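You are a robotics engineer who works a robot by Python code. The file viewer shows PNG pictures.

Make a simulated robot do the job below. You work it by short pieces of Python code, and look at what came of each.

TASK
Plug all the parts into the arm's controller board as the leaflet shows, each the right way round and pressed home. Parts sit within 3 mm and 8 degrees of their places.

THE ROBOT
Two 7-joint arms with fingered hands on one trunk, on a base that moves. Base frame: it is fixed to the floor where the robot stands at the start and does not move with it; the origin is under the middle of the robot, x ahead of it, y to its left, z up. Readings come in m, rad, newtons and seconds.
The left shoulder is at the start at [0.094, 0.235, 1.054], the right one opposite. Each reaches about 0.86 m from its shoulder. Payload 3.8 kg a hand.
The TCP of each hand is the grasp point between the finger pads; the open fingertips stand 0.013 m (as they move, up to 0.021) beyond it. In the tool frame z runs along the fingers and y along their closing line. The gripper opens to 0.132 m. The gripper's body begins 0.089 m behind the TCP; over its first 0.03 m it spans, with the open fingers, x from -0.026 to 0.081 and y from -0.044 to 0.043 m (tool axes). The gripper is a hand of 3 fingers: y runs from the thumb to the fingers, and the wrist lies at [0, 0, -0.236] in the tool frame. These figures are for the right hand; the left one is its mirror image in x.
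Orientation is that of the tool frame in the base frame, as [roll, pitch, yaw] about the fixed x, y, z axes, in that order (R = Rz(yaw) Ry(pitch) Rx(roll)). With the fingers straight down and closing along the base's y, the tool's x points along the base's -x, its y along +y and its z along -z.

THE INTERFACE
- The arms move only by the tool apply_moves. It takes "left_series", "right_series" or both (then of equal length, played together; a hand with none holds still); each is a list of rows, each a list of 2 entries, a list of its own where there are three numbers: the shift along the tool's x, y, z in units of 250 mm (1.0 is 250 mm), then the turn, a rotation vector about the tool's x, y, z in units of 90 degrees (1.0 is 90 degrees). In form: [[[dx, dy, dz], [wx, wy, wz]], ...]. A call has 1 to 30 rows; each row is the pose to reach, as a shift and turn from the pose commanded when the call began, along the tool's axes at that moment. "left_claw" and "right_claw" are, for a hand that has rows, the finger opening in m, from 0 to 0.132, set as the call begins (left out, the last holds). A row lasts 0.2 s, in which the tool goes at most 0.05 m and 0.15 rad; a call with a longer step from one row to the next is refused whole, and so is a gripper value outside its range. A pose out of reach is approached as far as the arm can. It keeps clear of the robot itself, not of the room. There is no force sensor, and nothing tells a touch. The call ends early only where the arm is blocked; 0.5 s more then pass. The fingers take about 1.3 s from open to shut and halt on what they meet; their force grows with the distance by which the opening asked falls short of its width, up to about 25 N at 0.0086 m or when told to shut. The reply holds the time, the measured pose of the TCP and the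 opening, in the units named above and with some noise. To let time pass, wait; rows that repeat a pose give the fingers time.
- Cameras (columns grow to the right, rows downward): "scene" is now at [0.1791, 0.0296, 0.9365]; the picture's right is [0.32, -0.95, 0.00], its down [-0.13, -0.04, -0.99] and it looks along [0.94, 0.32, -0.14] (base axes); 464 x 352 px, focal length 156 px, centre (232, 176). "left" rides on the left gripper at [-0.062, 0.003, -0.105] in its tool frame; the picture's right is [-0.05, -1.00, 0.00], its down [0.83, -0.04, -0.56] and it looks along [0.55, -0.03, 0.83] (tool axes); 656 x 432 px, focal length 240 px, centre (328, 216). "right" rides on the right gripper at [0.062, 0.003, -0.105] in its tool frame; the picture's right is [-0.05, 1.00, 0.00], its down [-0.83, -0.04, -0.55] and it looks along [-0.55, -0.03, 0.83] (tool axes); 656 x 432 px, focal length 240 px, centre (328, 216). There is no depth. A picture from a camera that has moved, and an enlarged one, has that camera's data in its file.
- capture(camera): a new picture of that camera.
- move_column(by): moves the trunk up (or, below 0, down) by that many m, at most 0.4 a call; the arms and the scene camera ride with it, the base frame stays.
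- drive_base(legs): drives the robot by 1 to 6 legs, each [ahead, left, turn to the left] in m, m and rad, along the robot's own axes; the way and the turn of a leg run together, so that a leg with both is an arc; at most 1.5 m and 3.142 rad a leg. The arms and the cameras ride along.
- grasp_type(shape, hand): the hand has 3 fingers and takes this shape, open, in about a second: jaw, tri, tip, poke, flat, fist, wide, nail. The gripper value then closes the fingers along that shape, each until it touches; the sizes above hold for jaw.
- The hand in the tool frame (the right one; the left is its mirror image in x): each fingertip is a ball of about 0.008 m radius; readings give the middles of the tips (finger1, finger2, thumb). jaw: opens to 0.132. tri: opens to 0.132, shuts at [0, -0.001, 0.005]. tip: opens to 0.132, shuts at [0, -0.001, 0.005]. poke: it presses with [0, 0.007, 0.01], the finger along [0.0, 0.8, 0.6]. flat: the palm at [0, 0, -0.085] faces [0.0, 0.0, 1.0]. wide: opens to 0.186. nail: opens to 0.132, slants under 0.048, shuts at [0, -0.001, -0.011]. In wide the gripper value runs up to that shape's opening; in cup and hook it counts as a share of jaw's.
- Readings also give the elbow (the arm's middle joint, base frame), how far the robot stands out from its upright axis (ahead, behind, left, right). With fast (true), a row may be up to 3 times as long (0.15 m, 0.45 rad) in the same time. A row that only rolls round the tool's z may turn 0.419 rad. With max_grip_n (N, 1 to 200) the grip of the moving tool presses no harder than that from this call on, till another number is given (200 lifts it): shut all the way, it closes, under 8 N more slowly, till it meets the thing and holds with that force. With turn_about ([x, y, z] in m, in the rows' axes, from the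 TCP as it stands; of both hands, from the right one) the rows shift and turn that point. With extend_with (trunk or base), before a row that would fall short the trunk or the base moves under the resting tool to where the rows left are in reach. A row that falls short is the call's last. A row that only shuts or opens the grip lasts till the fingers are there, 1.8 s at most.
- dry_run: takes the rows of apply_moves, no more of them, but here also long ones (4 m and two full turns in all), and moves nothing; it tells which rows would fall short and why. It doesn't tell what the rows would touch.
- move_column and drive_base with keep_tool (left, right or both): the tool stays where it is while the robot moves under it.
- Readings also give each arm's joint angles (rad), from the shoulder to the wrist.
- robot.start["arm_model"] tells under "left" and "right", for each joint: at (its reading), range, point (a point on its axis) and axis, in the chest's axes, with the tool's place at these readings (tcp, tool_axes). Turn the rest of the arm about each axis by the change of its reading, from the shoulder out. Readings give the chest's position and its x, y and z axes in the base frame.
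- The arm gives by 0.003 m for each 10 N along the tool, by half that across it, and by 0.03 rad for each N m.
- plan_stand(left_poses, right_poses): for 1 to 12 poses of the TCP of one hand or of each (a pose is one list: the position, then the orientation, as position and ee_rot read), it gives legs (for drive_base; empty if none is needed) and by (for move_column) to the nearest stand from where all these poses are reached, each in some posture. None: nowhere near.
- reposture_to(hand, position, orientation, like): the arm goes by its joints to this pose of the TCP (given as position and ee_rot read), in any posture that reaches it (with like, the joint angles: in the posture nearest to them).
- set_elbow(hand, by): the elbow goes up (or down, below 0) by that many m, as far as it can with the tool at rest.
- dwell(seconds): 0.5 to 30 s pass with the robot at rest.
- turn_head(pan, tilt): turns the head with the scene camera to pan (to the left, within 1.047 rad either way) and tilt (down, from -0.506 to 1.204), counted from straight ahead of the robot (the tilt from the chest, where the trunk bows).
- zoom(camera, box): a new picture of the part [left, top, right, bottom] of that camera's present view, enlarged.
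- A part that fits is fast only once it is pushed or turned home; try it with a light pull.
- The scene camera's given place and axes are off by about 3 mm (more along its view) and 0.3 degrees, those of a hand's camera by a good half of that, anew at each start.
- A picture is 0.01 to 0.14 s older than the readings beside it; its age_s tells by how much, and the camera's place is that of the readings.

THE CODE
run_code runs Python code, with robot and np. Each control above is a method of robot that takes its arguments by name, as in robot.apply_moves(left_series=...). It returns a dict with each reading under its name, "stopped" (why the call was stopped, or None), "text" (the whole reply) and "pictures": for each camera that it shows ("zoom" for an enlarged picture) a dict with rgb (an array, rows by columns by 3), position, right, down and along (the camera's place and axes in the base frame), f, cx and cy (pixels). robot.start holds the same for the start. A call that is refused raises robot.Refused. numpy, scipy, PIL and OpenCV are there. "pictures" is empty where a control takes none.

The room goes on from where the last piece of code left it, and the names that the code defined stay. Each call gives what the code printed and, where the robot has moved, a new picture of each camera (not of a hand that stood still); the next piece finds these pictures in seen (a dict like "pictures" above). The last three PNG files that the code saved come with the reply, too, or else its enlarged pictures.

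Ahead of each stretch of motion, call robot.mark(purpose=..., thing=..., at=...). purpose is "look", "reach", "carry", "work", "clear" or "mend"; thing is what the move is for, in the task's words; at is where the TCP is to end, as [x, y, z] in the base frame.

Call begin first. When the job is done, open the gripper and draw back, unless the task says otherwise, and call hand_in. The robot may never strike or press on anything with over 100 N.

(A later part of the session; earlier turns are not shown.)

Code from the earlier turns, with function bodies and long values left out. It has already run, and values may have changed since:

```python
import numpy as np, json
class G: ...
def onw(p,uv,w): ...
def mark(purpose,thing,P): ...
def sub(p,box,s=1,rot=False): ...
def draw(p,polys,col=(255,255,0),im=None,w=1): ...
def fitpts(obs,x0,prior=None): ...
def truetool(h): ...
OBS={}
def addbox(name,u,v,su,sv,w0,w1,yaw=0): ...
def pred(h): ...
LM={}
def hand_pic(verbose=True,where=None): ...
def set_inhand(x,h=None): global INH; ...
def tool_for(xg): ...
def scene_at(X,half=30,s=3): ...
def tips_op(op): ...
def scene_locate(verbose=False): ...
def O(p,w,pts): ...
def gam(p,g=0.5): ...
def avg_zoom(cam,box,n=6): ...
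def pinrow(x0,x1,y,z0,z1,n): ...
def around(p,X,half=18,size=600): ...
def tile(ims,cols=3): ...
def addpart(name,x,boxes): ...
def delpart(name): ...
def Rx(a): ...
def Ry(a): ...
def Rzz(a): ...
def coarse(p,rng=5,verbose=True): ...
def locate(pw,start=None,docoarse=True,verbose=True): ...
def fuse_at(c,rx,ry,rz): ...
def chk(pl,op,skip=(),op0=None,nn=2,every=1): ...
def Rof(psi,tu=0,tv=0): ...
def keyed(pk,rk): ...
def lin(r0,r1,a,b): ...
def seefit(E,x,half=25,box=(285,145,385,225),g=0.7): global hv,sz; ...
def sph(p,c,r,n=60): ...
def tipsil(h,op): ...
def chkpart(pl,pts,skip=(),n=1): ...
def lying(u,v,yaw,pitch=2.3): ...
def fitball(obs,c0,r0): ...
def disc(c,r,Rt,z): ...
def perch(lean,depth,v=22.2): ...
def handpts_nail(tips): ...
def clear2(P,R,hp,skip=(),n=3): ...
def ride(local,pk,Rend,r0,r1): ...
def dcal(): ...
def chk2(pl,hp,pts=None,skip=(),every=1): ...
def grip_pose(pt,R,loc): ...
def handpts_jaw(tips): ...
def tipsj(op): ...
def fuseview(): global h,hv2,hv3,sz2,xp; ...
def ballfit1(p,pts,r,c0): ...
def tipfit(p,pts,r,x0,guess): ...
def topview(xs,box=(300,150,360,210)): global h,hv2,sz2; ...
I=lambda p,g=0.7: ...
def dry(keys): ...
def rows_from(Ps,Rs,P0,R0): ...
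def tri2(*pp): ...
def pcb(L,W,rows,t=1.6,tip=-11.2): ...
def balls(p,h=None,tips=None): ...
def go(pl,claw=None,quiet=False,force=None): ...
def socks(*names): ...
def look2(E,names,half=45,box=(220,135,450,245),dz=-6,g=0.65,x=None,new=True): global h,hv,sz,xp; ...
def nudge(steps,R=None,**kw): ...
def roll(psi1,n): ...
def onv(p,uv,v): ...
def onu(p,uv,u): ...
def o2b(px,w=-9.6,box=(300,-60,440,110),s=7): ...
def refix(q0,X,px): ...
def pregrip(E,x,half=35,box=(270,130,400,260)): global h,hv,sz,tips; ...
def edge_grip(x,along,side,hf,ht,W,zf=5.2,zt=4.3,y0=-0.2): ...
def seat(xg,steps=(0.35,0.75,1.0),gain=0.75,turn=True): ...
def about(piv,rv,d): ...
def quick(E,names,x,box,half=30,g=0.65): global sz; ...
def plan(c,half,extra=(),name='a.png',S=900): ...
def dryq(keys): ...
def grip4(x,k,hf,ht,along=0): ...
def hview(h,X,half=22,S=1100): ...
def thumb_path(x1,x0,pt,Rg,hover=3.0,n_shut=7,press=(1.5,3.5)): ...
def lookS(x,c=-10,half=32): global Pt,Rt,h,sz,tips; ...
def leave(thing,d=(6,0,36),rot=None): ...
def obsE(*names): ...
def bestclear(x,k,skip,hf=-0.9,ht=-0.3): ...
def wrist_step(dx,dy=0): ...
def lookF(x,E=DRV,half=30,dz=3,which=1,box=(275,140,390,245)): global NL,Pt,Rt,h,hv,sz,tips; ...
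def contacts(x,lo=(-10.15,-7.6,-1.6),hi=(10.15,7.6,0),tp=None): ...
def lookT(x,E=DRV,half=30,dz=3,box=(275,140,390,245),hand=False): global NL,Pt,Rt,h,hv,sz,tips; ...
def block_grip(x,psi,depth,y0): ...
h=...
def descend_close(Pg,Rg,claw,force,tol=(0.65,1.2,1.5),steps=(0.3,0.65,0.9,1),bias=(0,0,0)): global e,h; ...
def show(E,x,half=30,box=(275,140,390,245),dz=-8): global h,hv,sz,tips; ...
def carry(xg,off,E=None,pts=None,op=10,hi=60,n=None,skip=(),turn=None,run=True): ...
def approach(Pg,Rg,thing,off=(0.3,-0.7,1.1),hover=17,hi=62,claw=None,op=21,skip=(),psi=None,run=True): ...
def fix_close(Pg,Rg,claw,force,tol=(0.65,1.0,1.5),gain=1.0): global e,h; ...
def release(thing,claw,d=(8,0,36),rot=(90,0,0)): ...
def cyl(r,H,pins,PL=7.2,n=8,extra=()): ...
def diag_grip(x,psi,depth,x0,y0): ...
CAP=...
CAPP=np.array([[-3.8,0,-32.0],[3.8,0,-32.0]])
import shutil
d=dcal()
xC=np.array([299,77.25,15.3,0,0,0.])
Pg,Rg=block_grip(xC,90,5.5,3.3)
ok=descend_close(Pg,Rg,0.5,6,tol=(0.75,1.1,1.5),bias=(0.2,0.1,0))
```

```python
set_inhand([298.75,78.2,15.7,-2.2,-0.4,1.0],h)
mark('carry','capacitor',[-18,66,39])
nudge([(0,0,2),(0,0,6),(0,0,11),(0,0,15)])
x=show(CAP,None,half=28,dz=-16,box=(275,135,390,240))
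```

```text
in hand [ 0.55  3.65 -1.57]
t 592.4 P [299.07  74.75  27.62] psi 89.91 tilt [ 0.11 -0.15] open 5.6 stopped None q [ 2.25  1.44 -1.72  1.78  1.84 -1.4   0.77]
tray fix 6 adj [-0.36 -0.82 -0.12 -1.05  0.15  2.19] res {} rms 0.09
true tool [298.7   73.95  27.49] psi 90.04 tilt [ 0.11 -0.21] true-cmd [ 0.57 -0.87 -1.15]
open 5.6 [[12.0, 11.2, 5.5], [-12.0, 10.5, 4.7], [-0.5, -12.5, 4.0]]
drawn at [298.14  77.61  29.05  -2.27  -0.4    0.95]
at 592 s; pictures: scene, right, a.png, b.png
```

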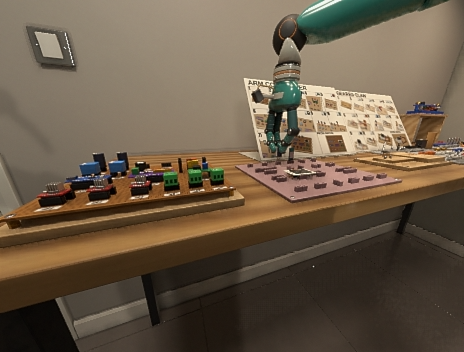

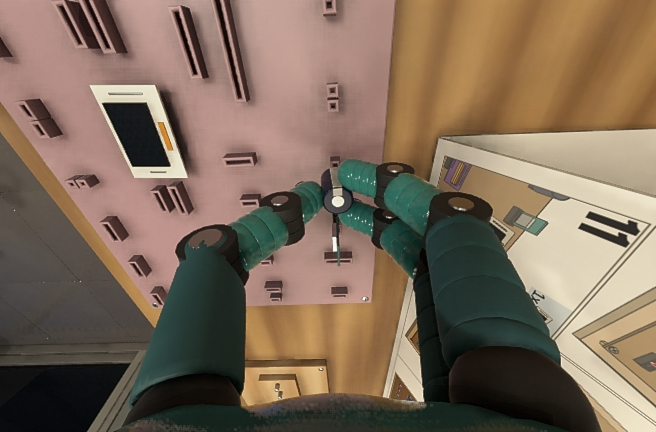

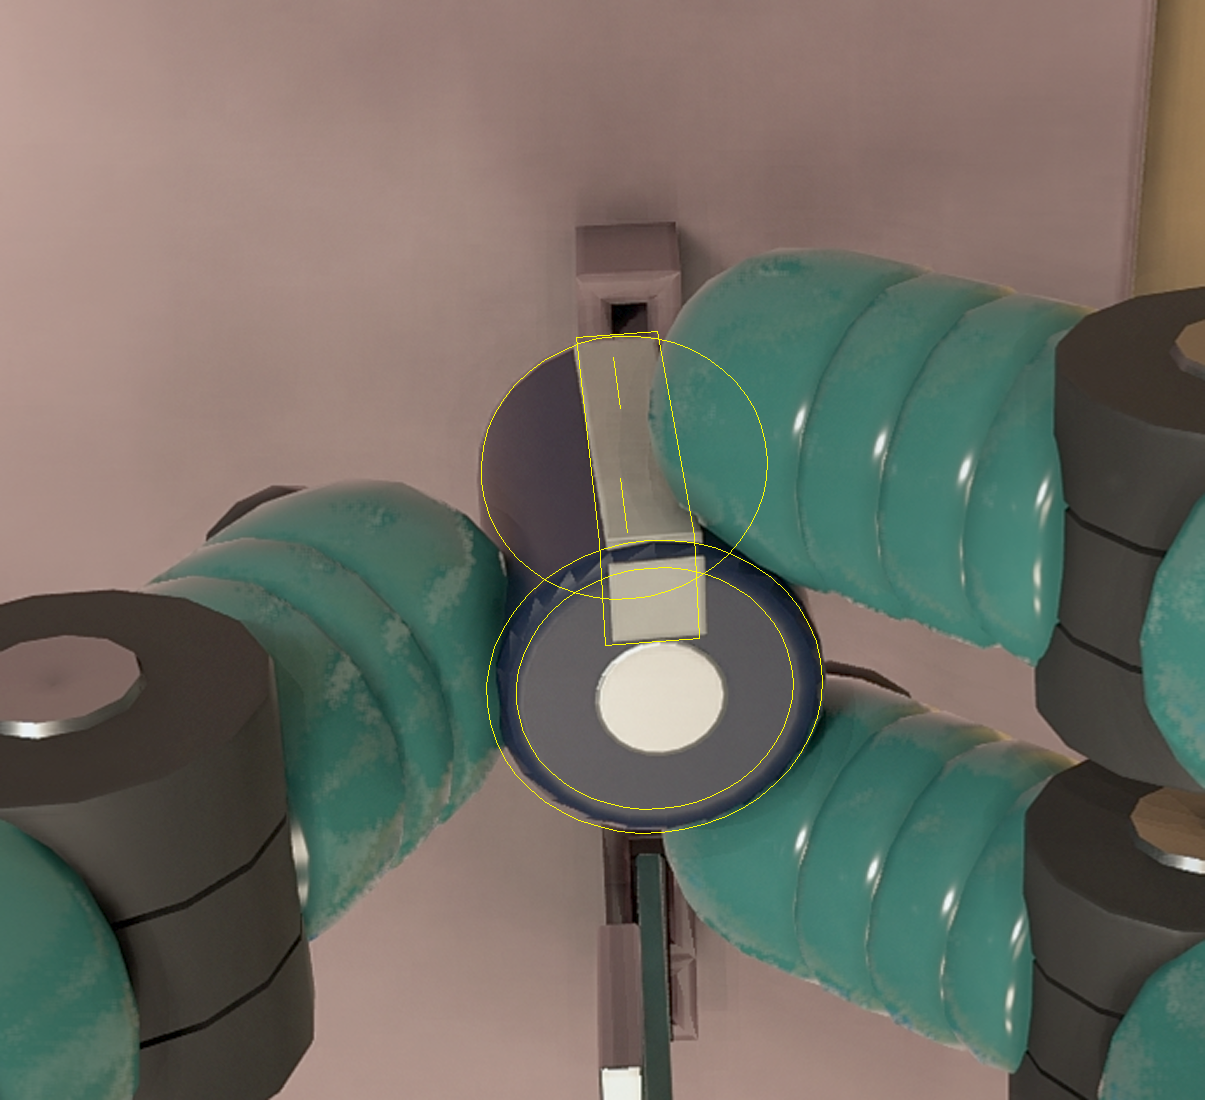

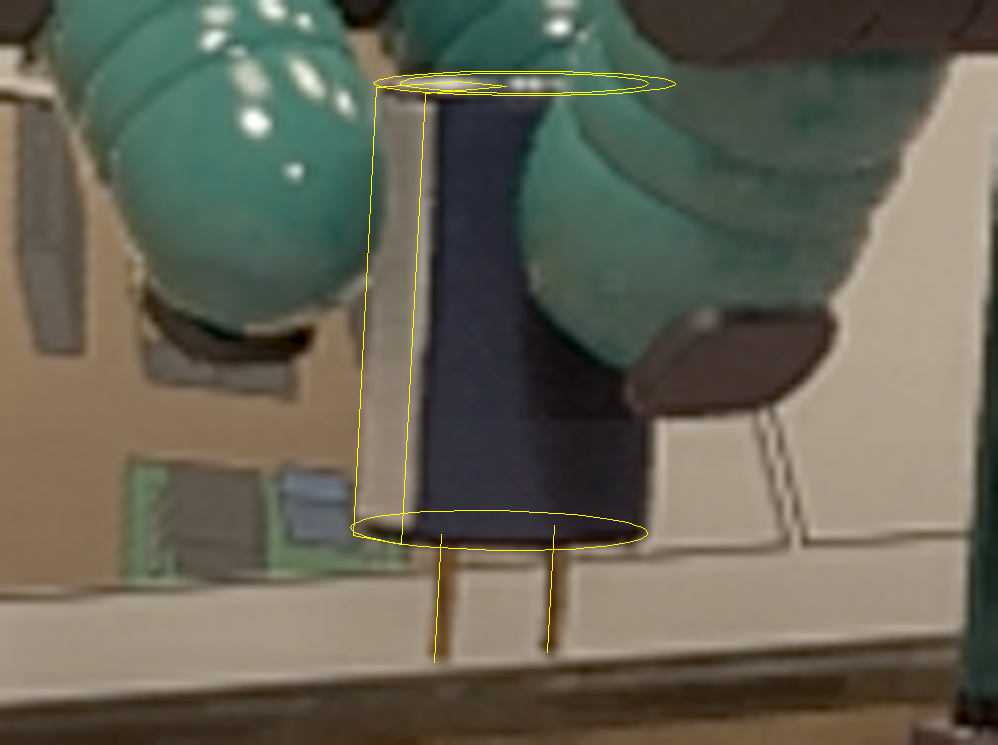

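```python
addbox('hC2',299,77.25,13.5,6,-18.2,-9.6)
set_inhand(x+[0.1,0.25,0,-0.7,0,0.5],h)
xg=np.array([-17.97,70.05,45,0,0,0.]);Pg,Rg=tool_for(xg)
print(clear2(Pg-[0,1,14],Rg,handpts_jaw(tipsj(6)),n=4))
pl=carry(xg,[0.7,-0.5,2.4],pts=list(CAPP),op=6,hi=68)
look2(CAP,('sC2',),26,(275,135,390,240),dz=-21)
```

```text
in hand [ 0.45  3.9  -1.57]
[(7.0, 'BZ', 'thd'), (8.7, 'sC2', 'f2n'), (9.2, 'C2', 'f1'), (13.8, 'board', 'thn')]
rows 19 max step 36.6 mm 0.004 rad
0 [297.5  73.9  33.3] [(16.2, 'radio', 'f2'), (28.8, 'hC2', 'f2n')] (12.5, 'hC2')
3 [271.9  73.3  56.5] [(47.1, 'radio', 'f2'), (51.6, 'hC1', 'f1n')] (35.9, 'hC1')
6 [198.2  71.4  65.1] [(60.2, 'hC0', 'f2n'), (65.6, 'h1', 'thn')] (44.8, 'hC0')
9 [96.2 68.8 66.5] [(37.4, 'sdispR', 'thn'), (39.2, 'red', 'thn')] (36.2, 'board')
12 [ 7.2 66.5 62.9] [(34.3, 'BZ', 'thn'), (40.3, 'sRAD', 'f2n')] (24.1, 'sRAD')
15 [-16.8  65.9  50.7] [(14.0, 'C2', 'f1n'), (21.2, 'BZ', 'thn')] (11.9, 'sC2')
18 [-17.8  65.9  39.7] [(9.2, 'C2', 'f1'), (13.1, 'BZ', 'thn')] (1.0, 'sC2')
every row is in reach
right fingertips at the last pose, as now bent (base frame): [[0.758, 0.44, 0.883], [0.753, 0.417,
t 596.6 P [-17.71  68.27  42.22] psi 88.80 tilt [-0.46  2.62] open 5.5 stopped None q [ 2.38  0.66 -1.63  1.52  1.89 -1.37  1.33]
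board fix nh 2313 dpos [ 0.12 -1.9   0.65] drot [ 0.4 -0.5 -0.5]
true tool [-17.53  66.38  42.89] psi 88.77 tilt [-0.43  2.64] true-cmd [ 0.79 -0.34  2.05]
tips [[12.0, 11.2, 5.5], [-12.0, 10.5, 4.7], [-0.5, -12.5, 4.0]] open 5.5
pred [-17.89  70.22  44.64  -0.11   0.12   0.19]
at 597 s; pictures: scene, right, a.png, b.png
```

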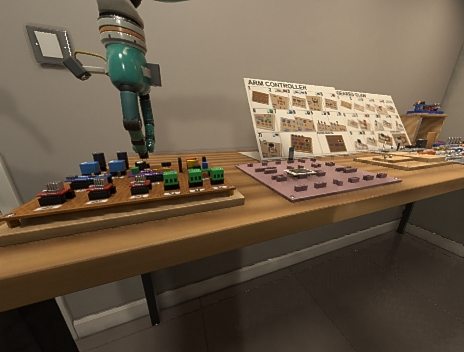

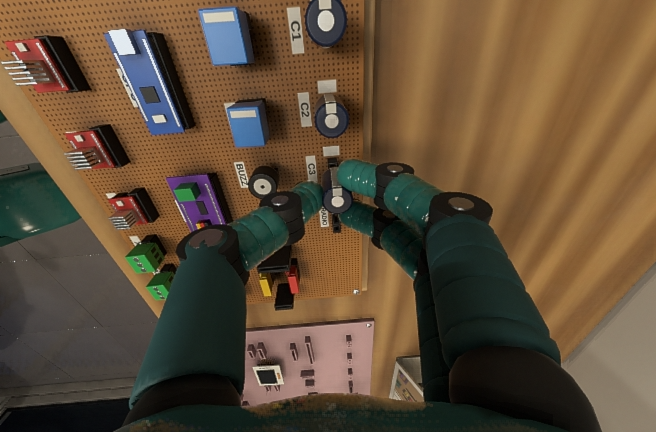

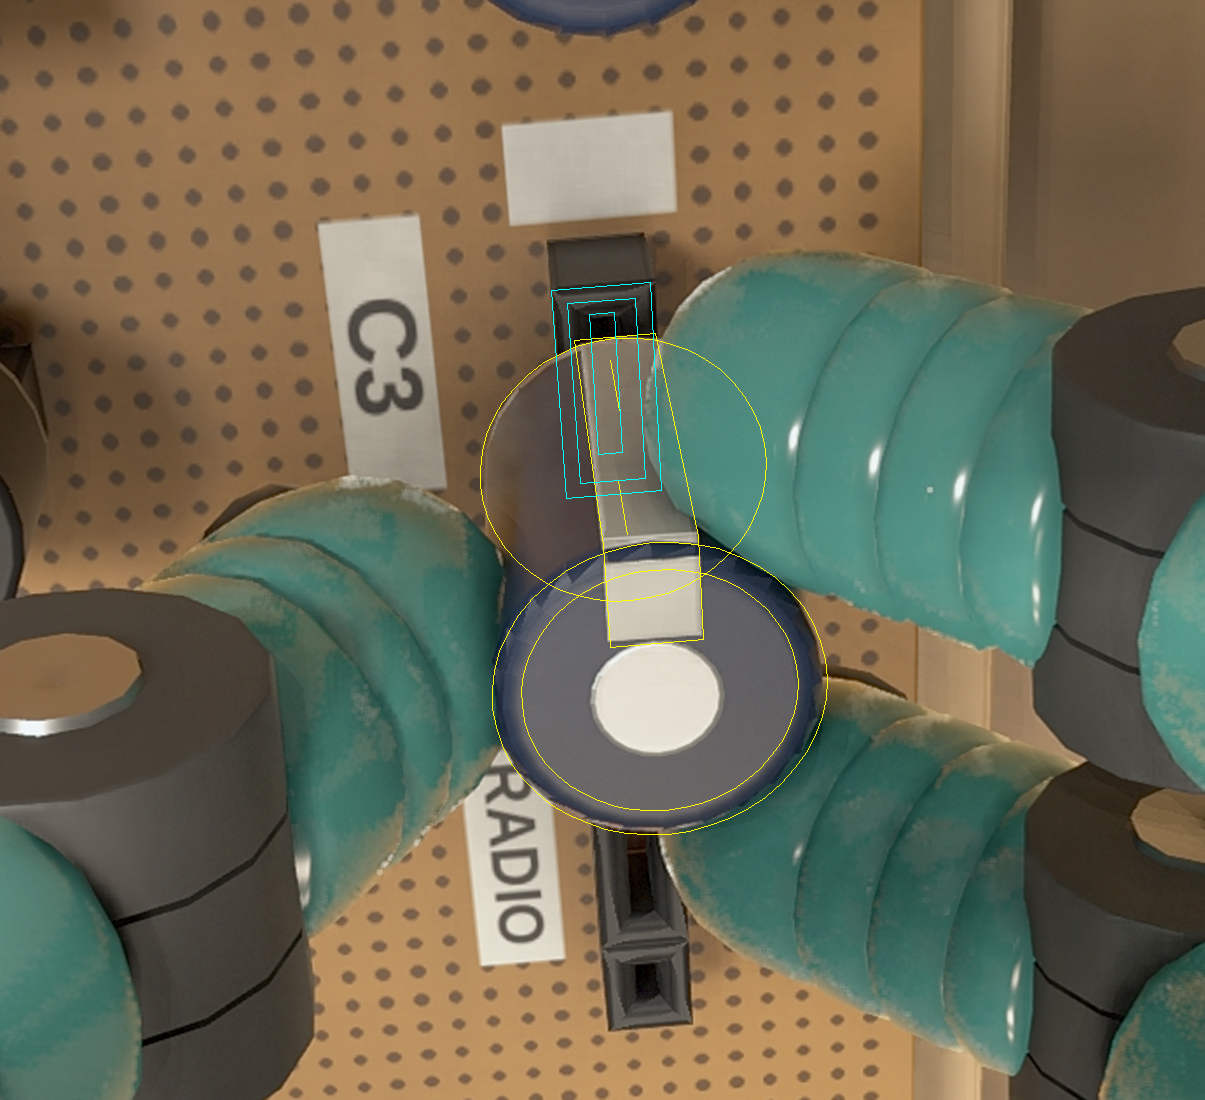

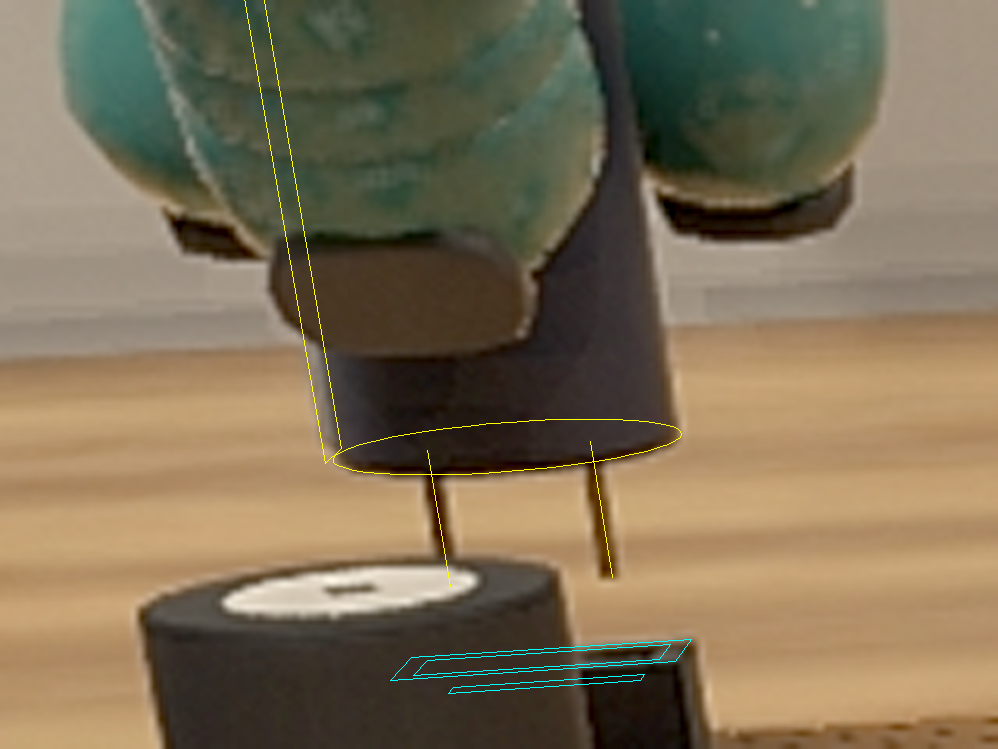

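```python
import inspect
mark('carry','capacitor',G.cmd[0]+[0.2,-0.1,-5.3])
nudge([(0.2,-0.1,-1.6),(0.2,-0.1,-3.8),(0.2,-0.1,-5.3)])
look2(CAP,('sC2',),26,(275,135,390,240),dz=-21)
print(truetool(h)[0], truetool(h)[0]-G.cmd[0])
```

```text
t 597.5 P [-16.91  67.19  37.22] psi 88.80 tilt [-0.46  2.62] open 5.5 stopped None q [ 2.39  0.66 -1.65  1.52  1.9  -1.35  1.33]
board fix nh 2249 dpos [-0.59 -0.94  0.84] drot [ 0.7  0.1 -0.1]
true tool [-17.51  66.32  38.05] psi 88.79 tilt [-0.47  2.66] true-cmd [ 0.61 -0.3   2.51]
tips [[12.0, 11.2, 5.5], [-12.0, 10.5, 4.7], [-0.5, -12.5, 4.0]] open 5.5
pred [-17.87  70.15  39.8   -0.09   0.16   0.21]
[-17.5126  66.3163  38.0485] [ 0.6075 -0.2994  2.5068]
at 597 s; pictures: scene, right, a.png, b.png
```

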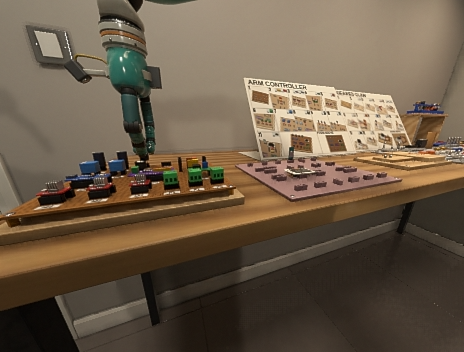

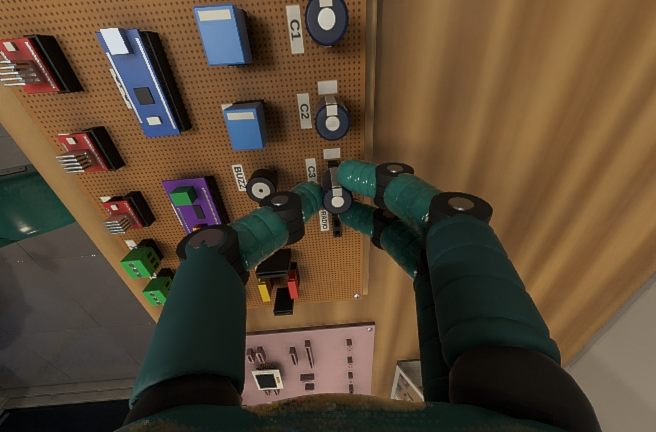

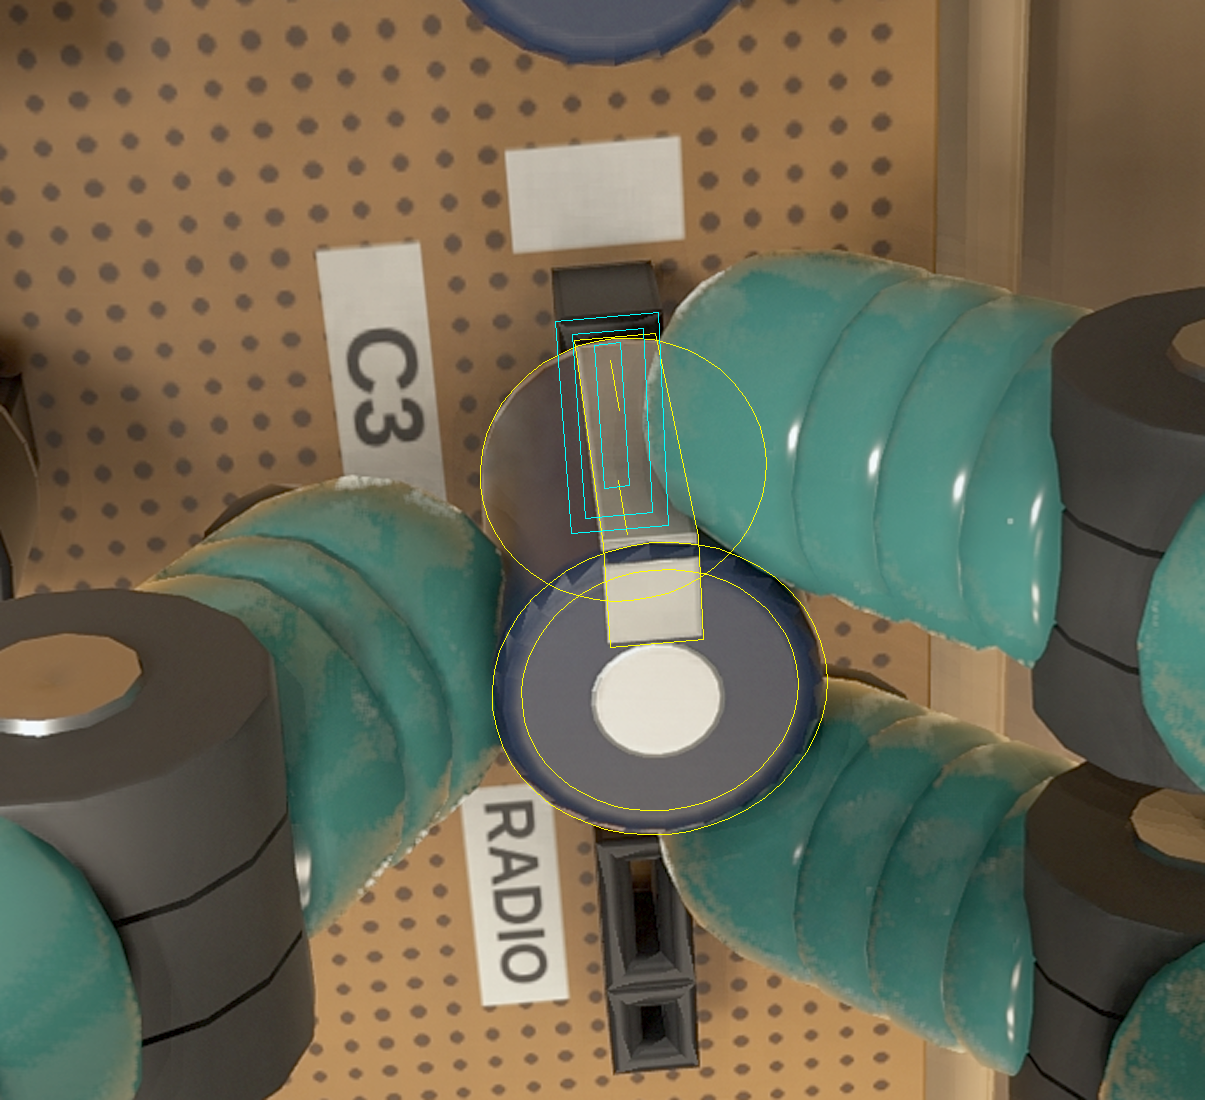

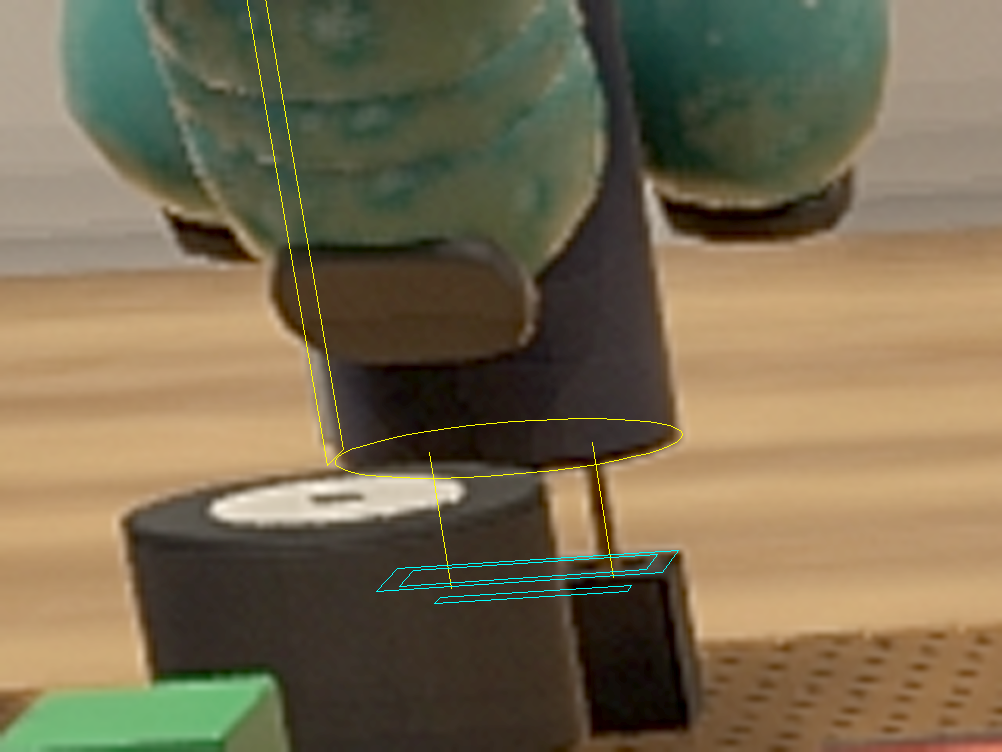

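```python
mark('work','capacitor',G.cmd[0]+[0.4,-1.5,-6.5])
nudge([(0,-.3,-.2),(.1,-.6,-.7),(.2,-.9,-1.5),(.2,-1.1,-3),(.3,-1.3,-4.7),(.4,-1.5,-6.5)],claw=0,force=15)
look2(CAP,('sC2',),26,(275,135,390,240),x=[-17.97,70.05,37,0,0,0],dz=-18)
print(pred(h).round(2))
```

```text
t 598.9 P [-17.71  68.27  34.02] psi 88.79 tilt [-0.57  2.97] open 5.4 stopped None q [ 2.38  0.66 -1.65  1.53  1.89 -1.34  1.34]
board fix nh 2233 dpos [ 0.1  -2.65 -0.01] drot [-2.  -0.4  0.5]
true tool [-17.57  65.43  34.03] psi 88.82 tilt [-0.55  2.85] true-cmd [0.15 0.32 4.98]
tips [[11.5, 9.7, 5.0], [-12.5, 10.4, 5.4], [0.3, -10.5, 4.7]] open 5.4
pred [-17.97  70.05  37.     0.     0.     0.  ]
[-17.93  69.26  35.79   0.1    0.24   0.25]
at 599 s; pictures: scene, right, a.png, b.png
```

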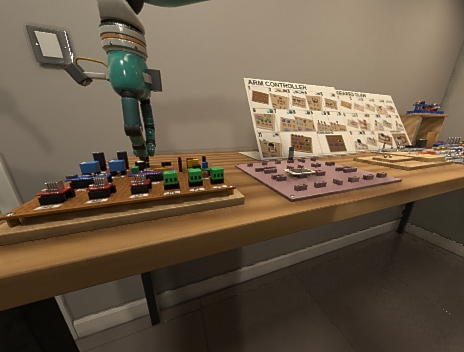

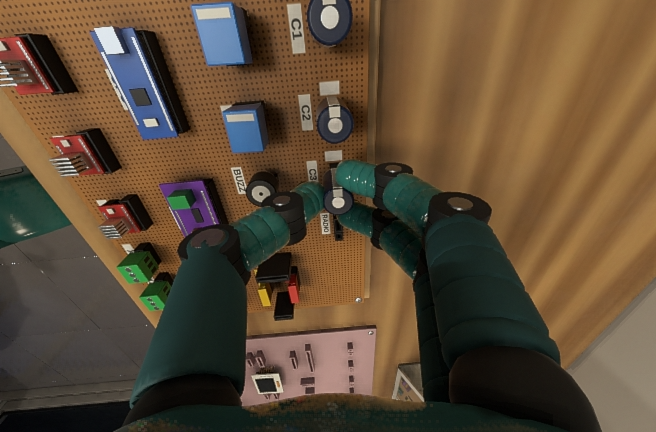

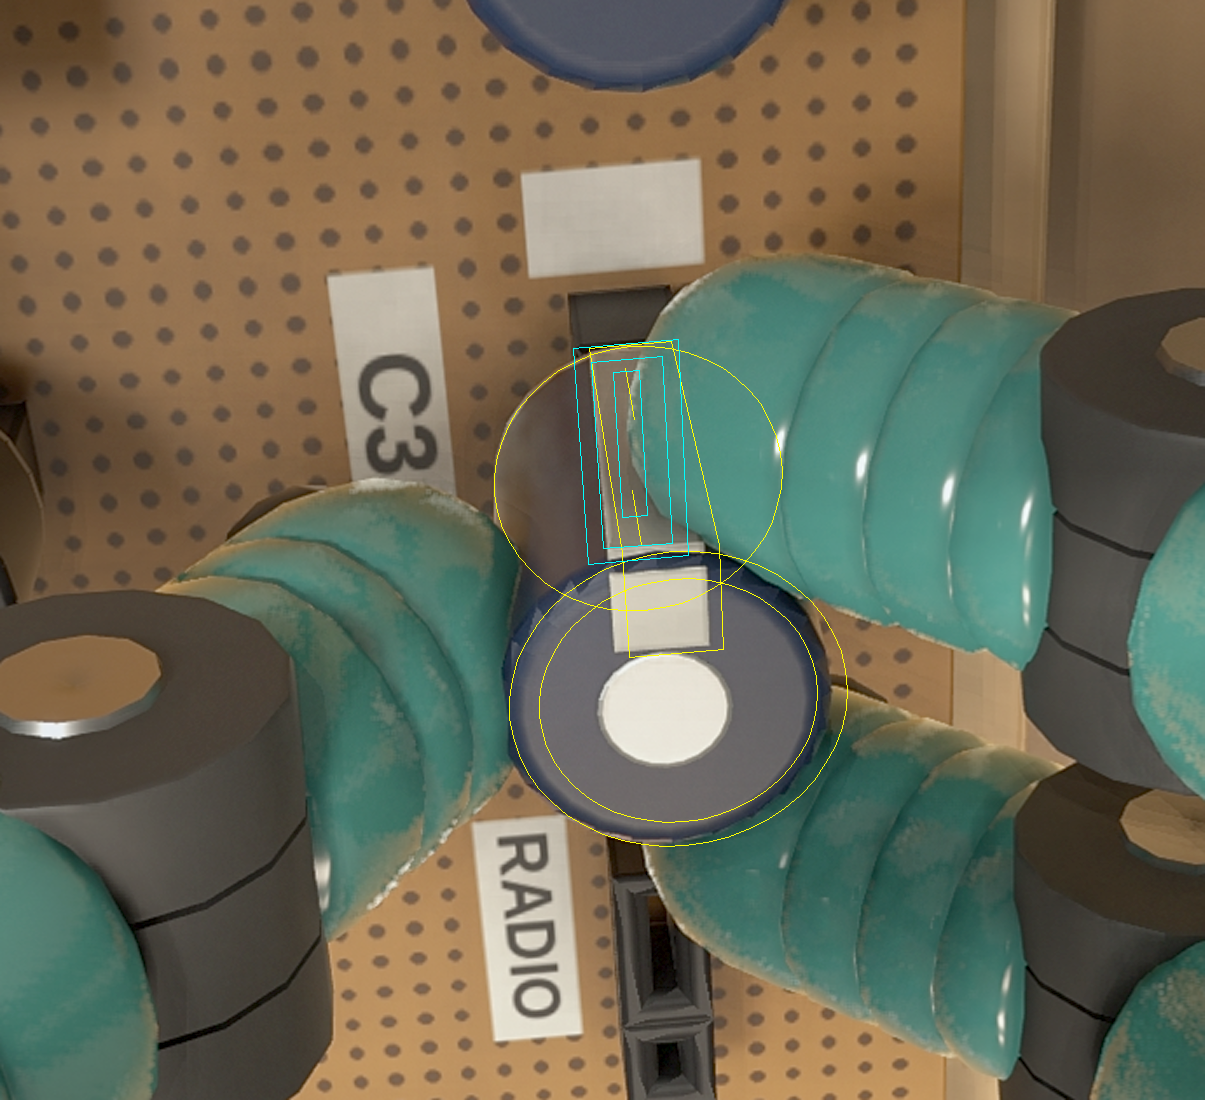

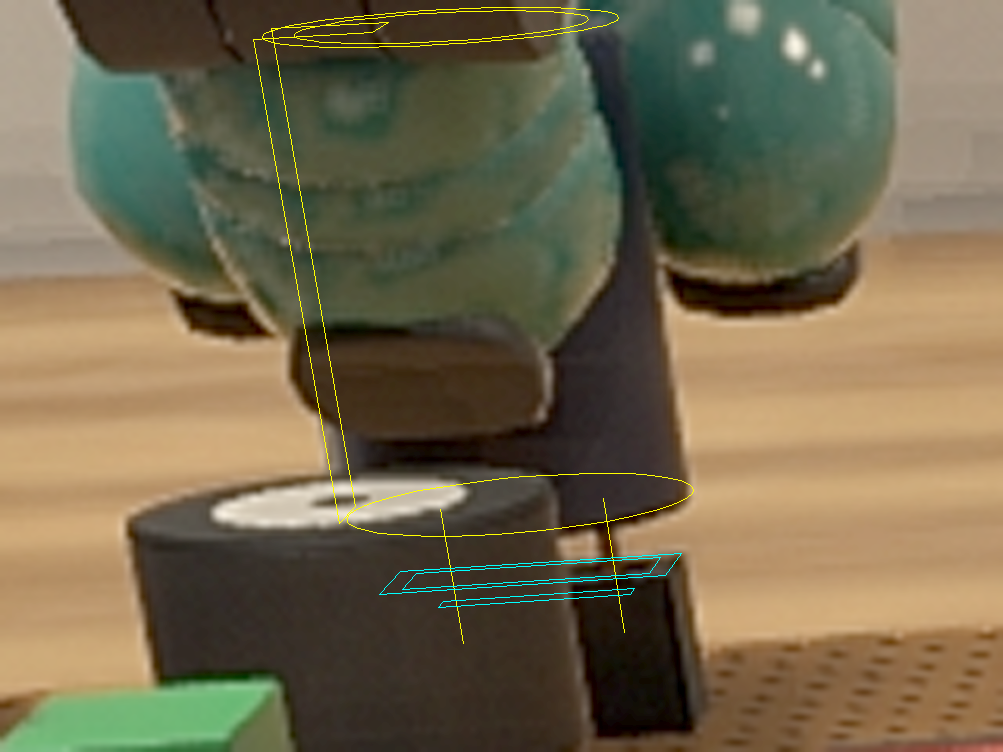

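```python
nudge([(0,0.1,-1.5),(0.05,0.15,-3.2),(0.1,0.2,-5),(0.15,0.2,-6.6),(0.2,0.2,-7.8)],claw=0,force=18)
look2(CAP,('sC2',),26,(275,135,390,240),x=[-17.97,70.05,33.3,0,0,0],dz=-16)
print(pred(h).round(2))
```

```text
t 600.0 P [-18.21  67.06  29.52] psi 88.55 tilt [-0.61  3.14] open 6.6 stopped None q [ 2.37  0.66 -1.66  1.53  1.88 -1.33  1.34]
board fix nh 2214 dpos [ 0.54 -1.57  0.24] drot [-1.8  0.7  4.6]
true tool [-17.75  65.57  29.71] psi 88.82 tilt [-0.66  3.04] true-cmd [-0.23  0.26  8.47]
tips [[11.5, 9.7, 5.0], [-12.1, 10.1, 4.1], [0.1, -9.2, 2.8]] open 6.6
pred [-17.97  70.05  33.3    0.     0.     0.  ]
[-18.1   69.4   31.49   0.29   0.35   0.25]
at 600 s; pictures: scene, right, a.png, b.png
```

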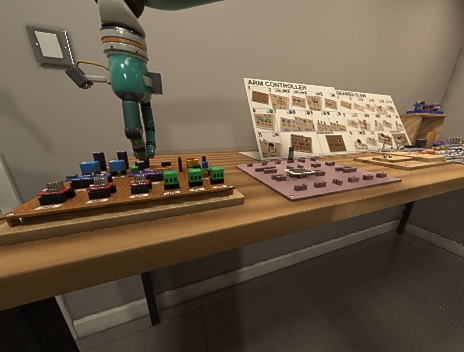

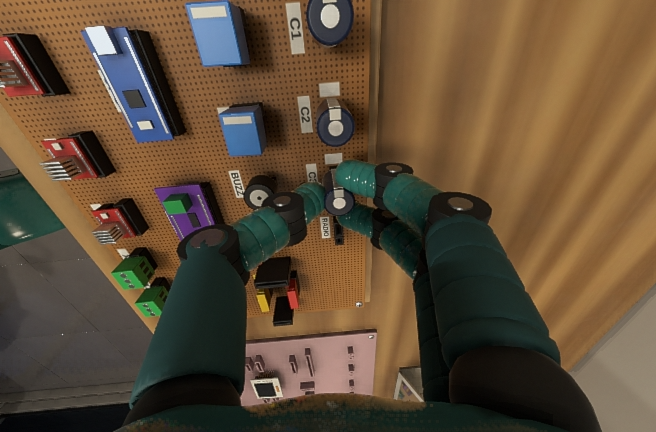

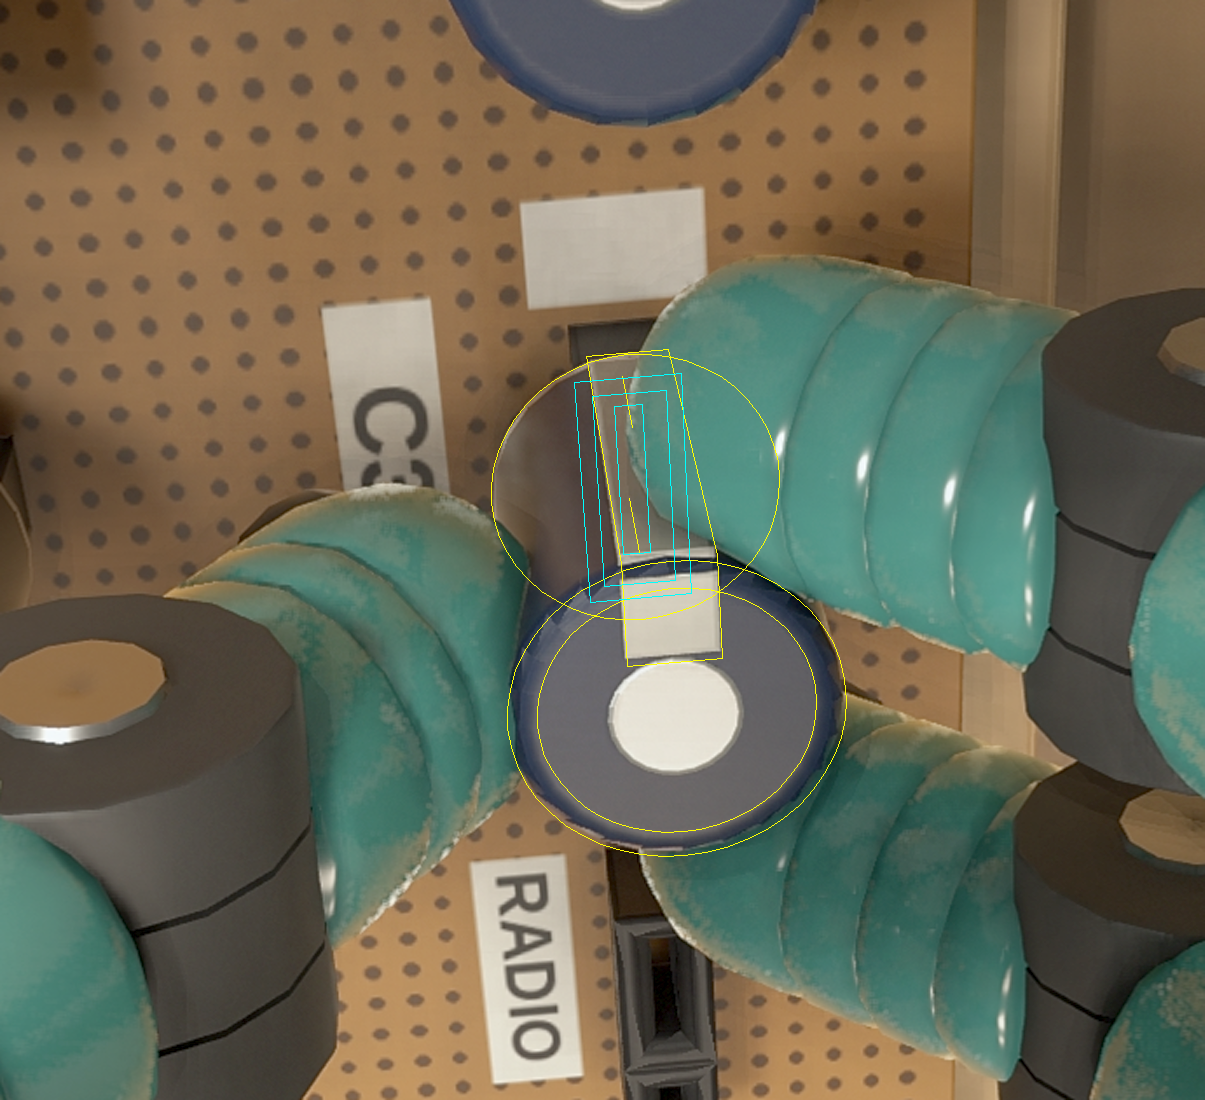

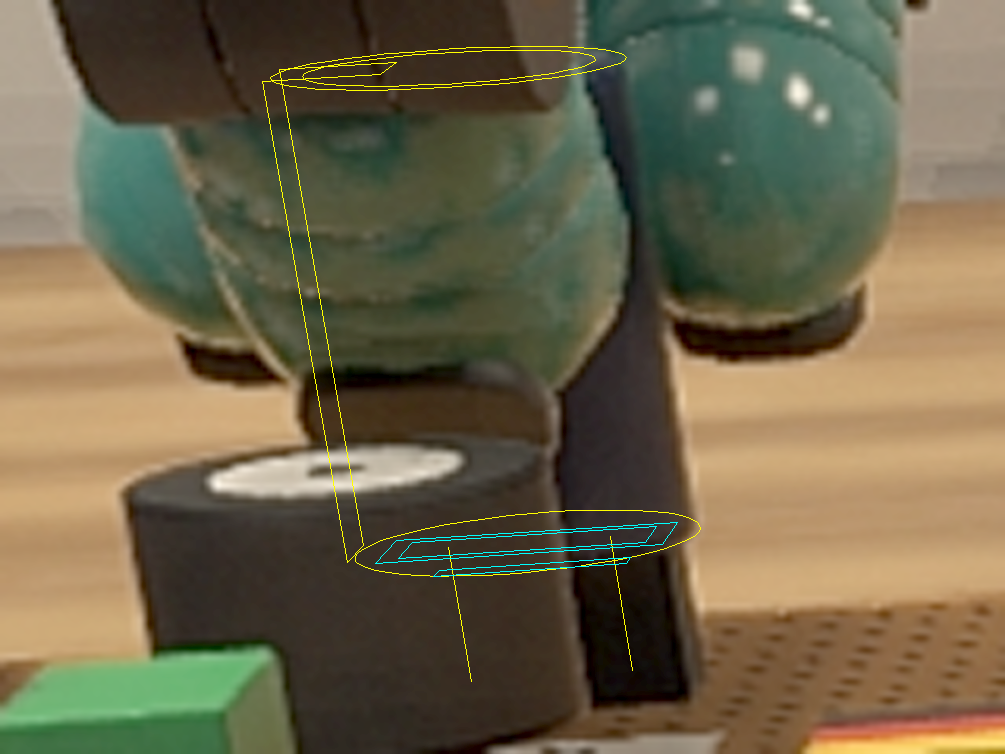

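```python
nudge([(0,0.3,3),(-0.2,0.6,6),(-0.4,0.8,8.3)])
look2(CAP,('sC2',),26,(275,135,390,240),x=[-17.97,70.05,33.3,0,0,0],dz=-16)
```

```text
t 600.8 P [-17.84  68.45  30.22] psi 88.74 tilt [-0.4   2.79] open 6.5 stopped None q [ 2.37  0.66 -1.65  1.53  1.89 -1.34  1.34]
board fix nh 2204 dpos [ 0.08 -2.5   0.37] drot [-1.6  0.4  1.2]
true tool [-17.8   65.84  30.56] psi 88.81 tilt [-0.42  2.7 ] true-cmd [ 0.12 -0.27  1.02]
tips [[11.5, 9.7, 5.0], [-12.1, 10.1, 4.1], [0.1, -9.2, 2.8]] open 6.5
pred [-17.97  70.05  33.3    0.     0.     0.  ]
at 601 s; pictures: scene, a.png, b.png
```

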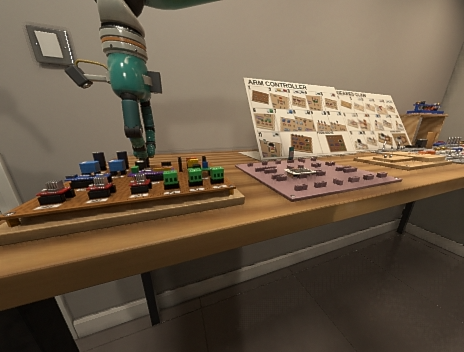

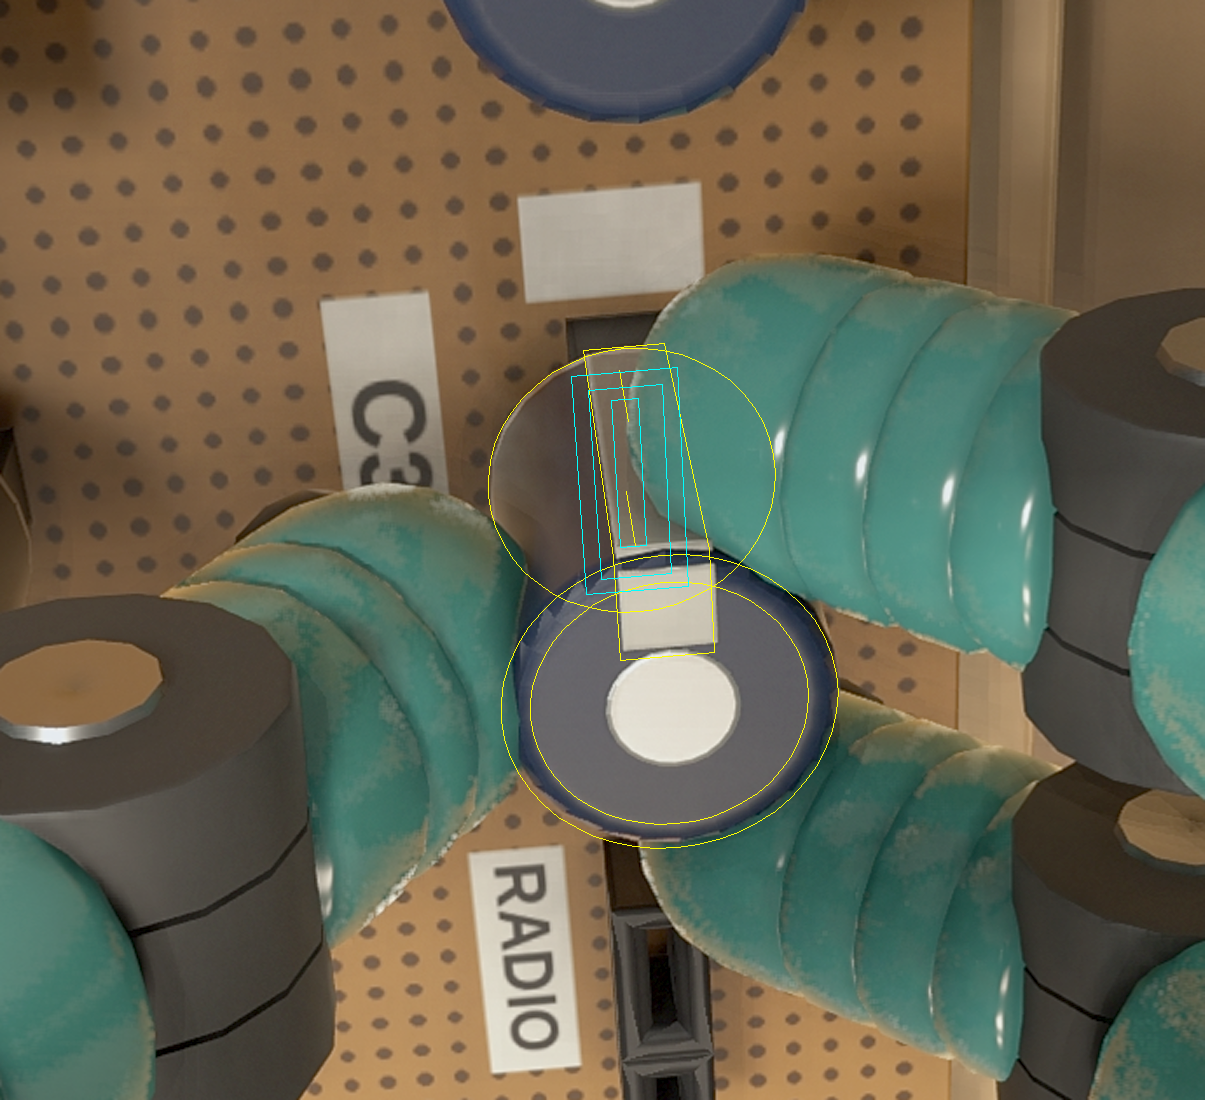

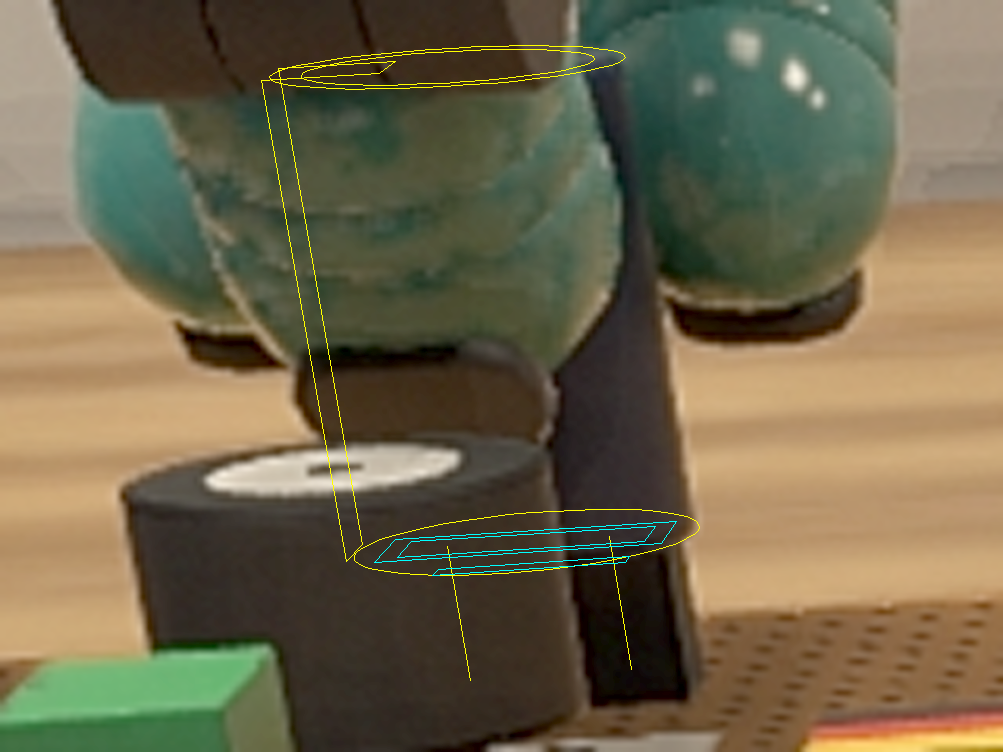

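```python
release('capacitor',17,d=(6,0,36))
addbox('C3',-18,70,16,16,8.5,33.5)
h=hand_pic();hC=h
scene_locate()
s1=scene_at(np.array([340.4,77,6]),32);gam(s1,0.7).save('a.png')
gam(hview(h,np.array([0,70,12]),40,1000),0.7).save('b.png') if False else None
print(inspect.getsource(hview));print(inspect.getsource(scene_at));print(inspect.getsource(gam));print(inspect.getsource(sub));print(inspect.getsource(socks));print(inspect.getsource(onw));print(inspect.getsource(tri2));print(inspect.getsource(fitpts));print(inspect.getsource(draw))
```

```text
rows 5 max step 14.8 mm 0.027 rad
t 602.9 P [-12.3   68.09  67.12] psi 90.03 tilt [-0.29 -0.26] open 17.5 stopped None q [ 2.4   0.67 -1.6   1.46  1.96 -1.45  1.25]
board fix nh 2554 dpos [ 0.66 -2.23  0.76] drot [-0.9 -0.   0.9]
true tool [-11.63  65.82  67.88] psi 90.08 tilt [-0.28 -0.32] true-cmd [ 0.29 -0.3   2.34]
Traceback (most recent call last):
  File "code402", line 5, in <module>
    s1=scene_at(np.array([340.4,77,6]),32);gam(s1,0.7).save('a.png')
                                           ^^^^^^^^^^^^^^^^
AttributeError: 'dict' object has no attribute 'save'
at 603 s; pictures: scene, right, 16317_zoom.png, 16318_zoom.png, 16319_zoom.png
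```

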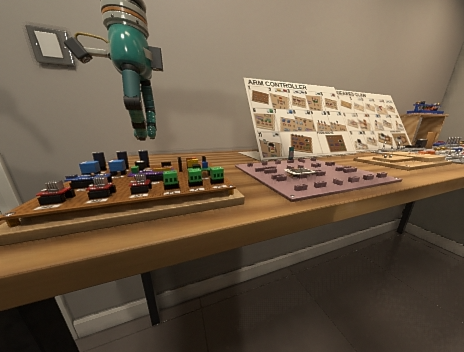

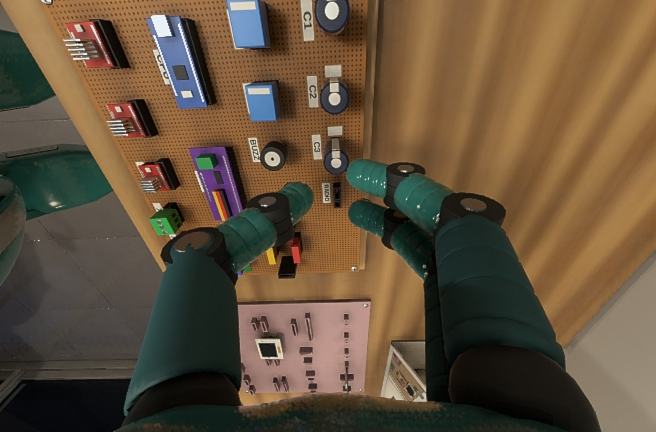

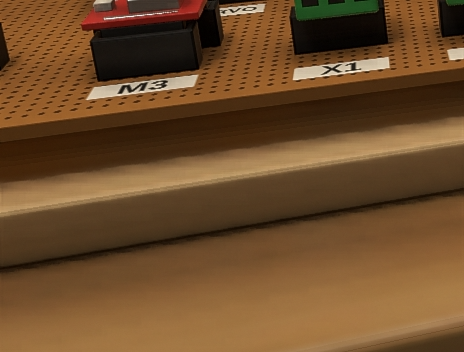

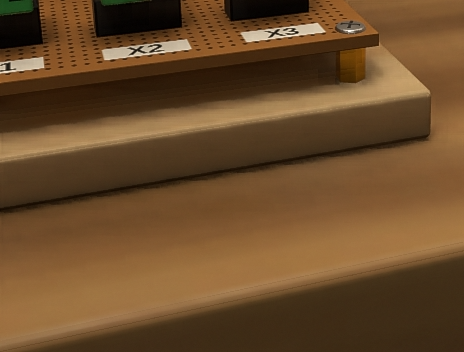

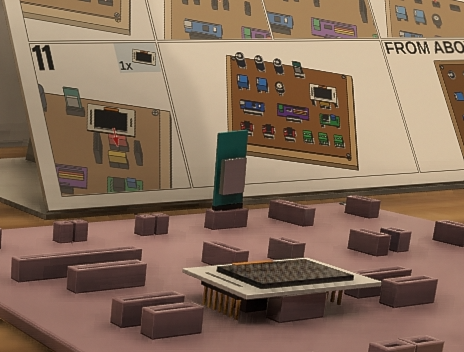

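```python
draw(gam(s1,0.7),[]).save('a.png')
```

```text
at 603 s; pictures: a.png
```

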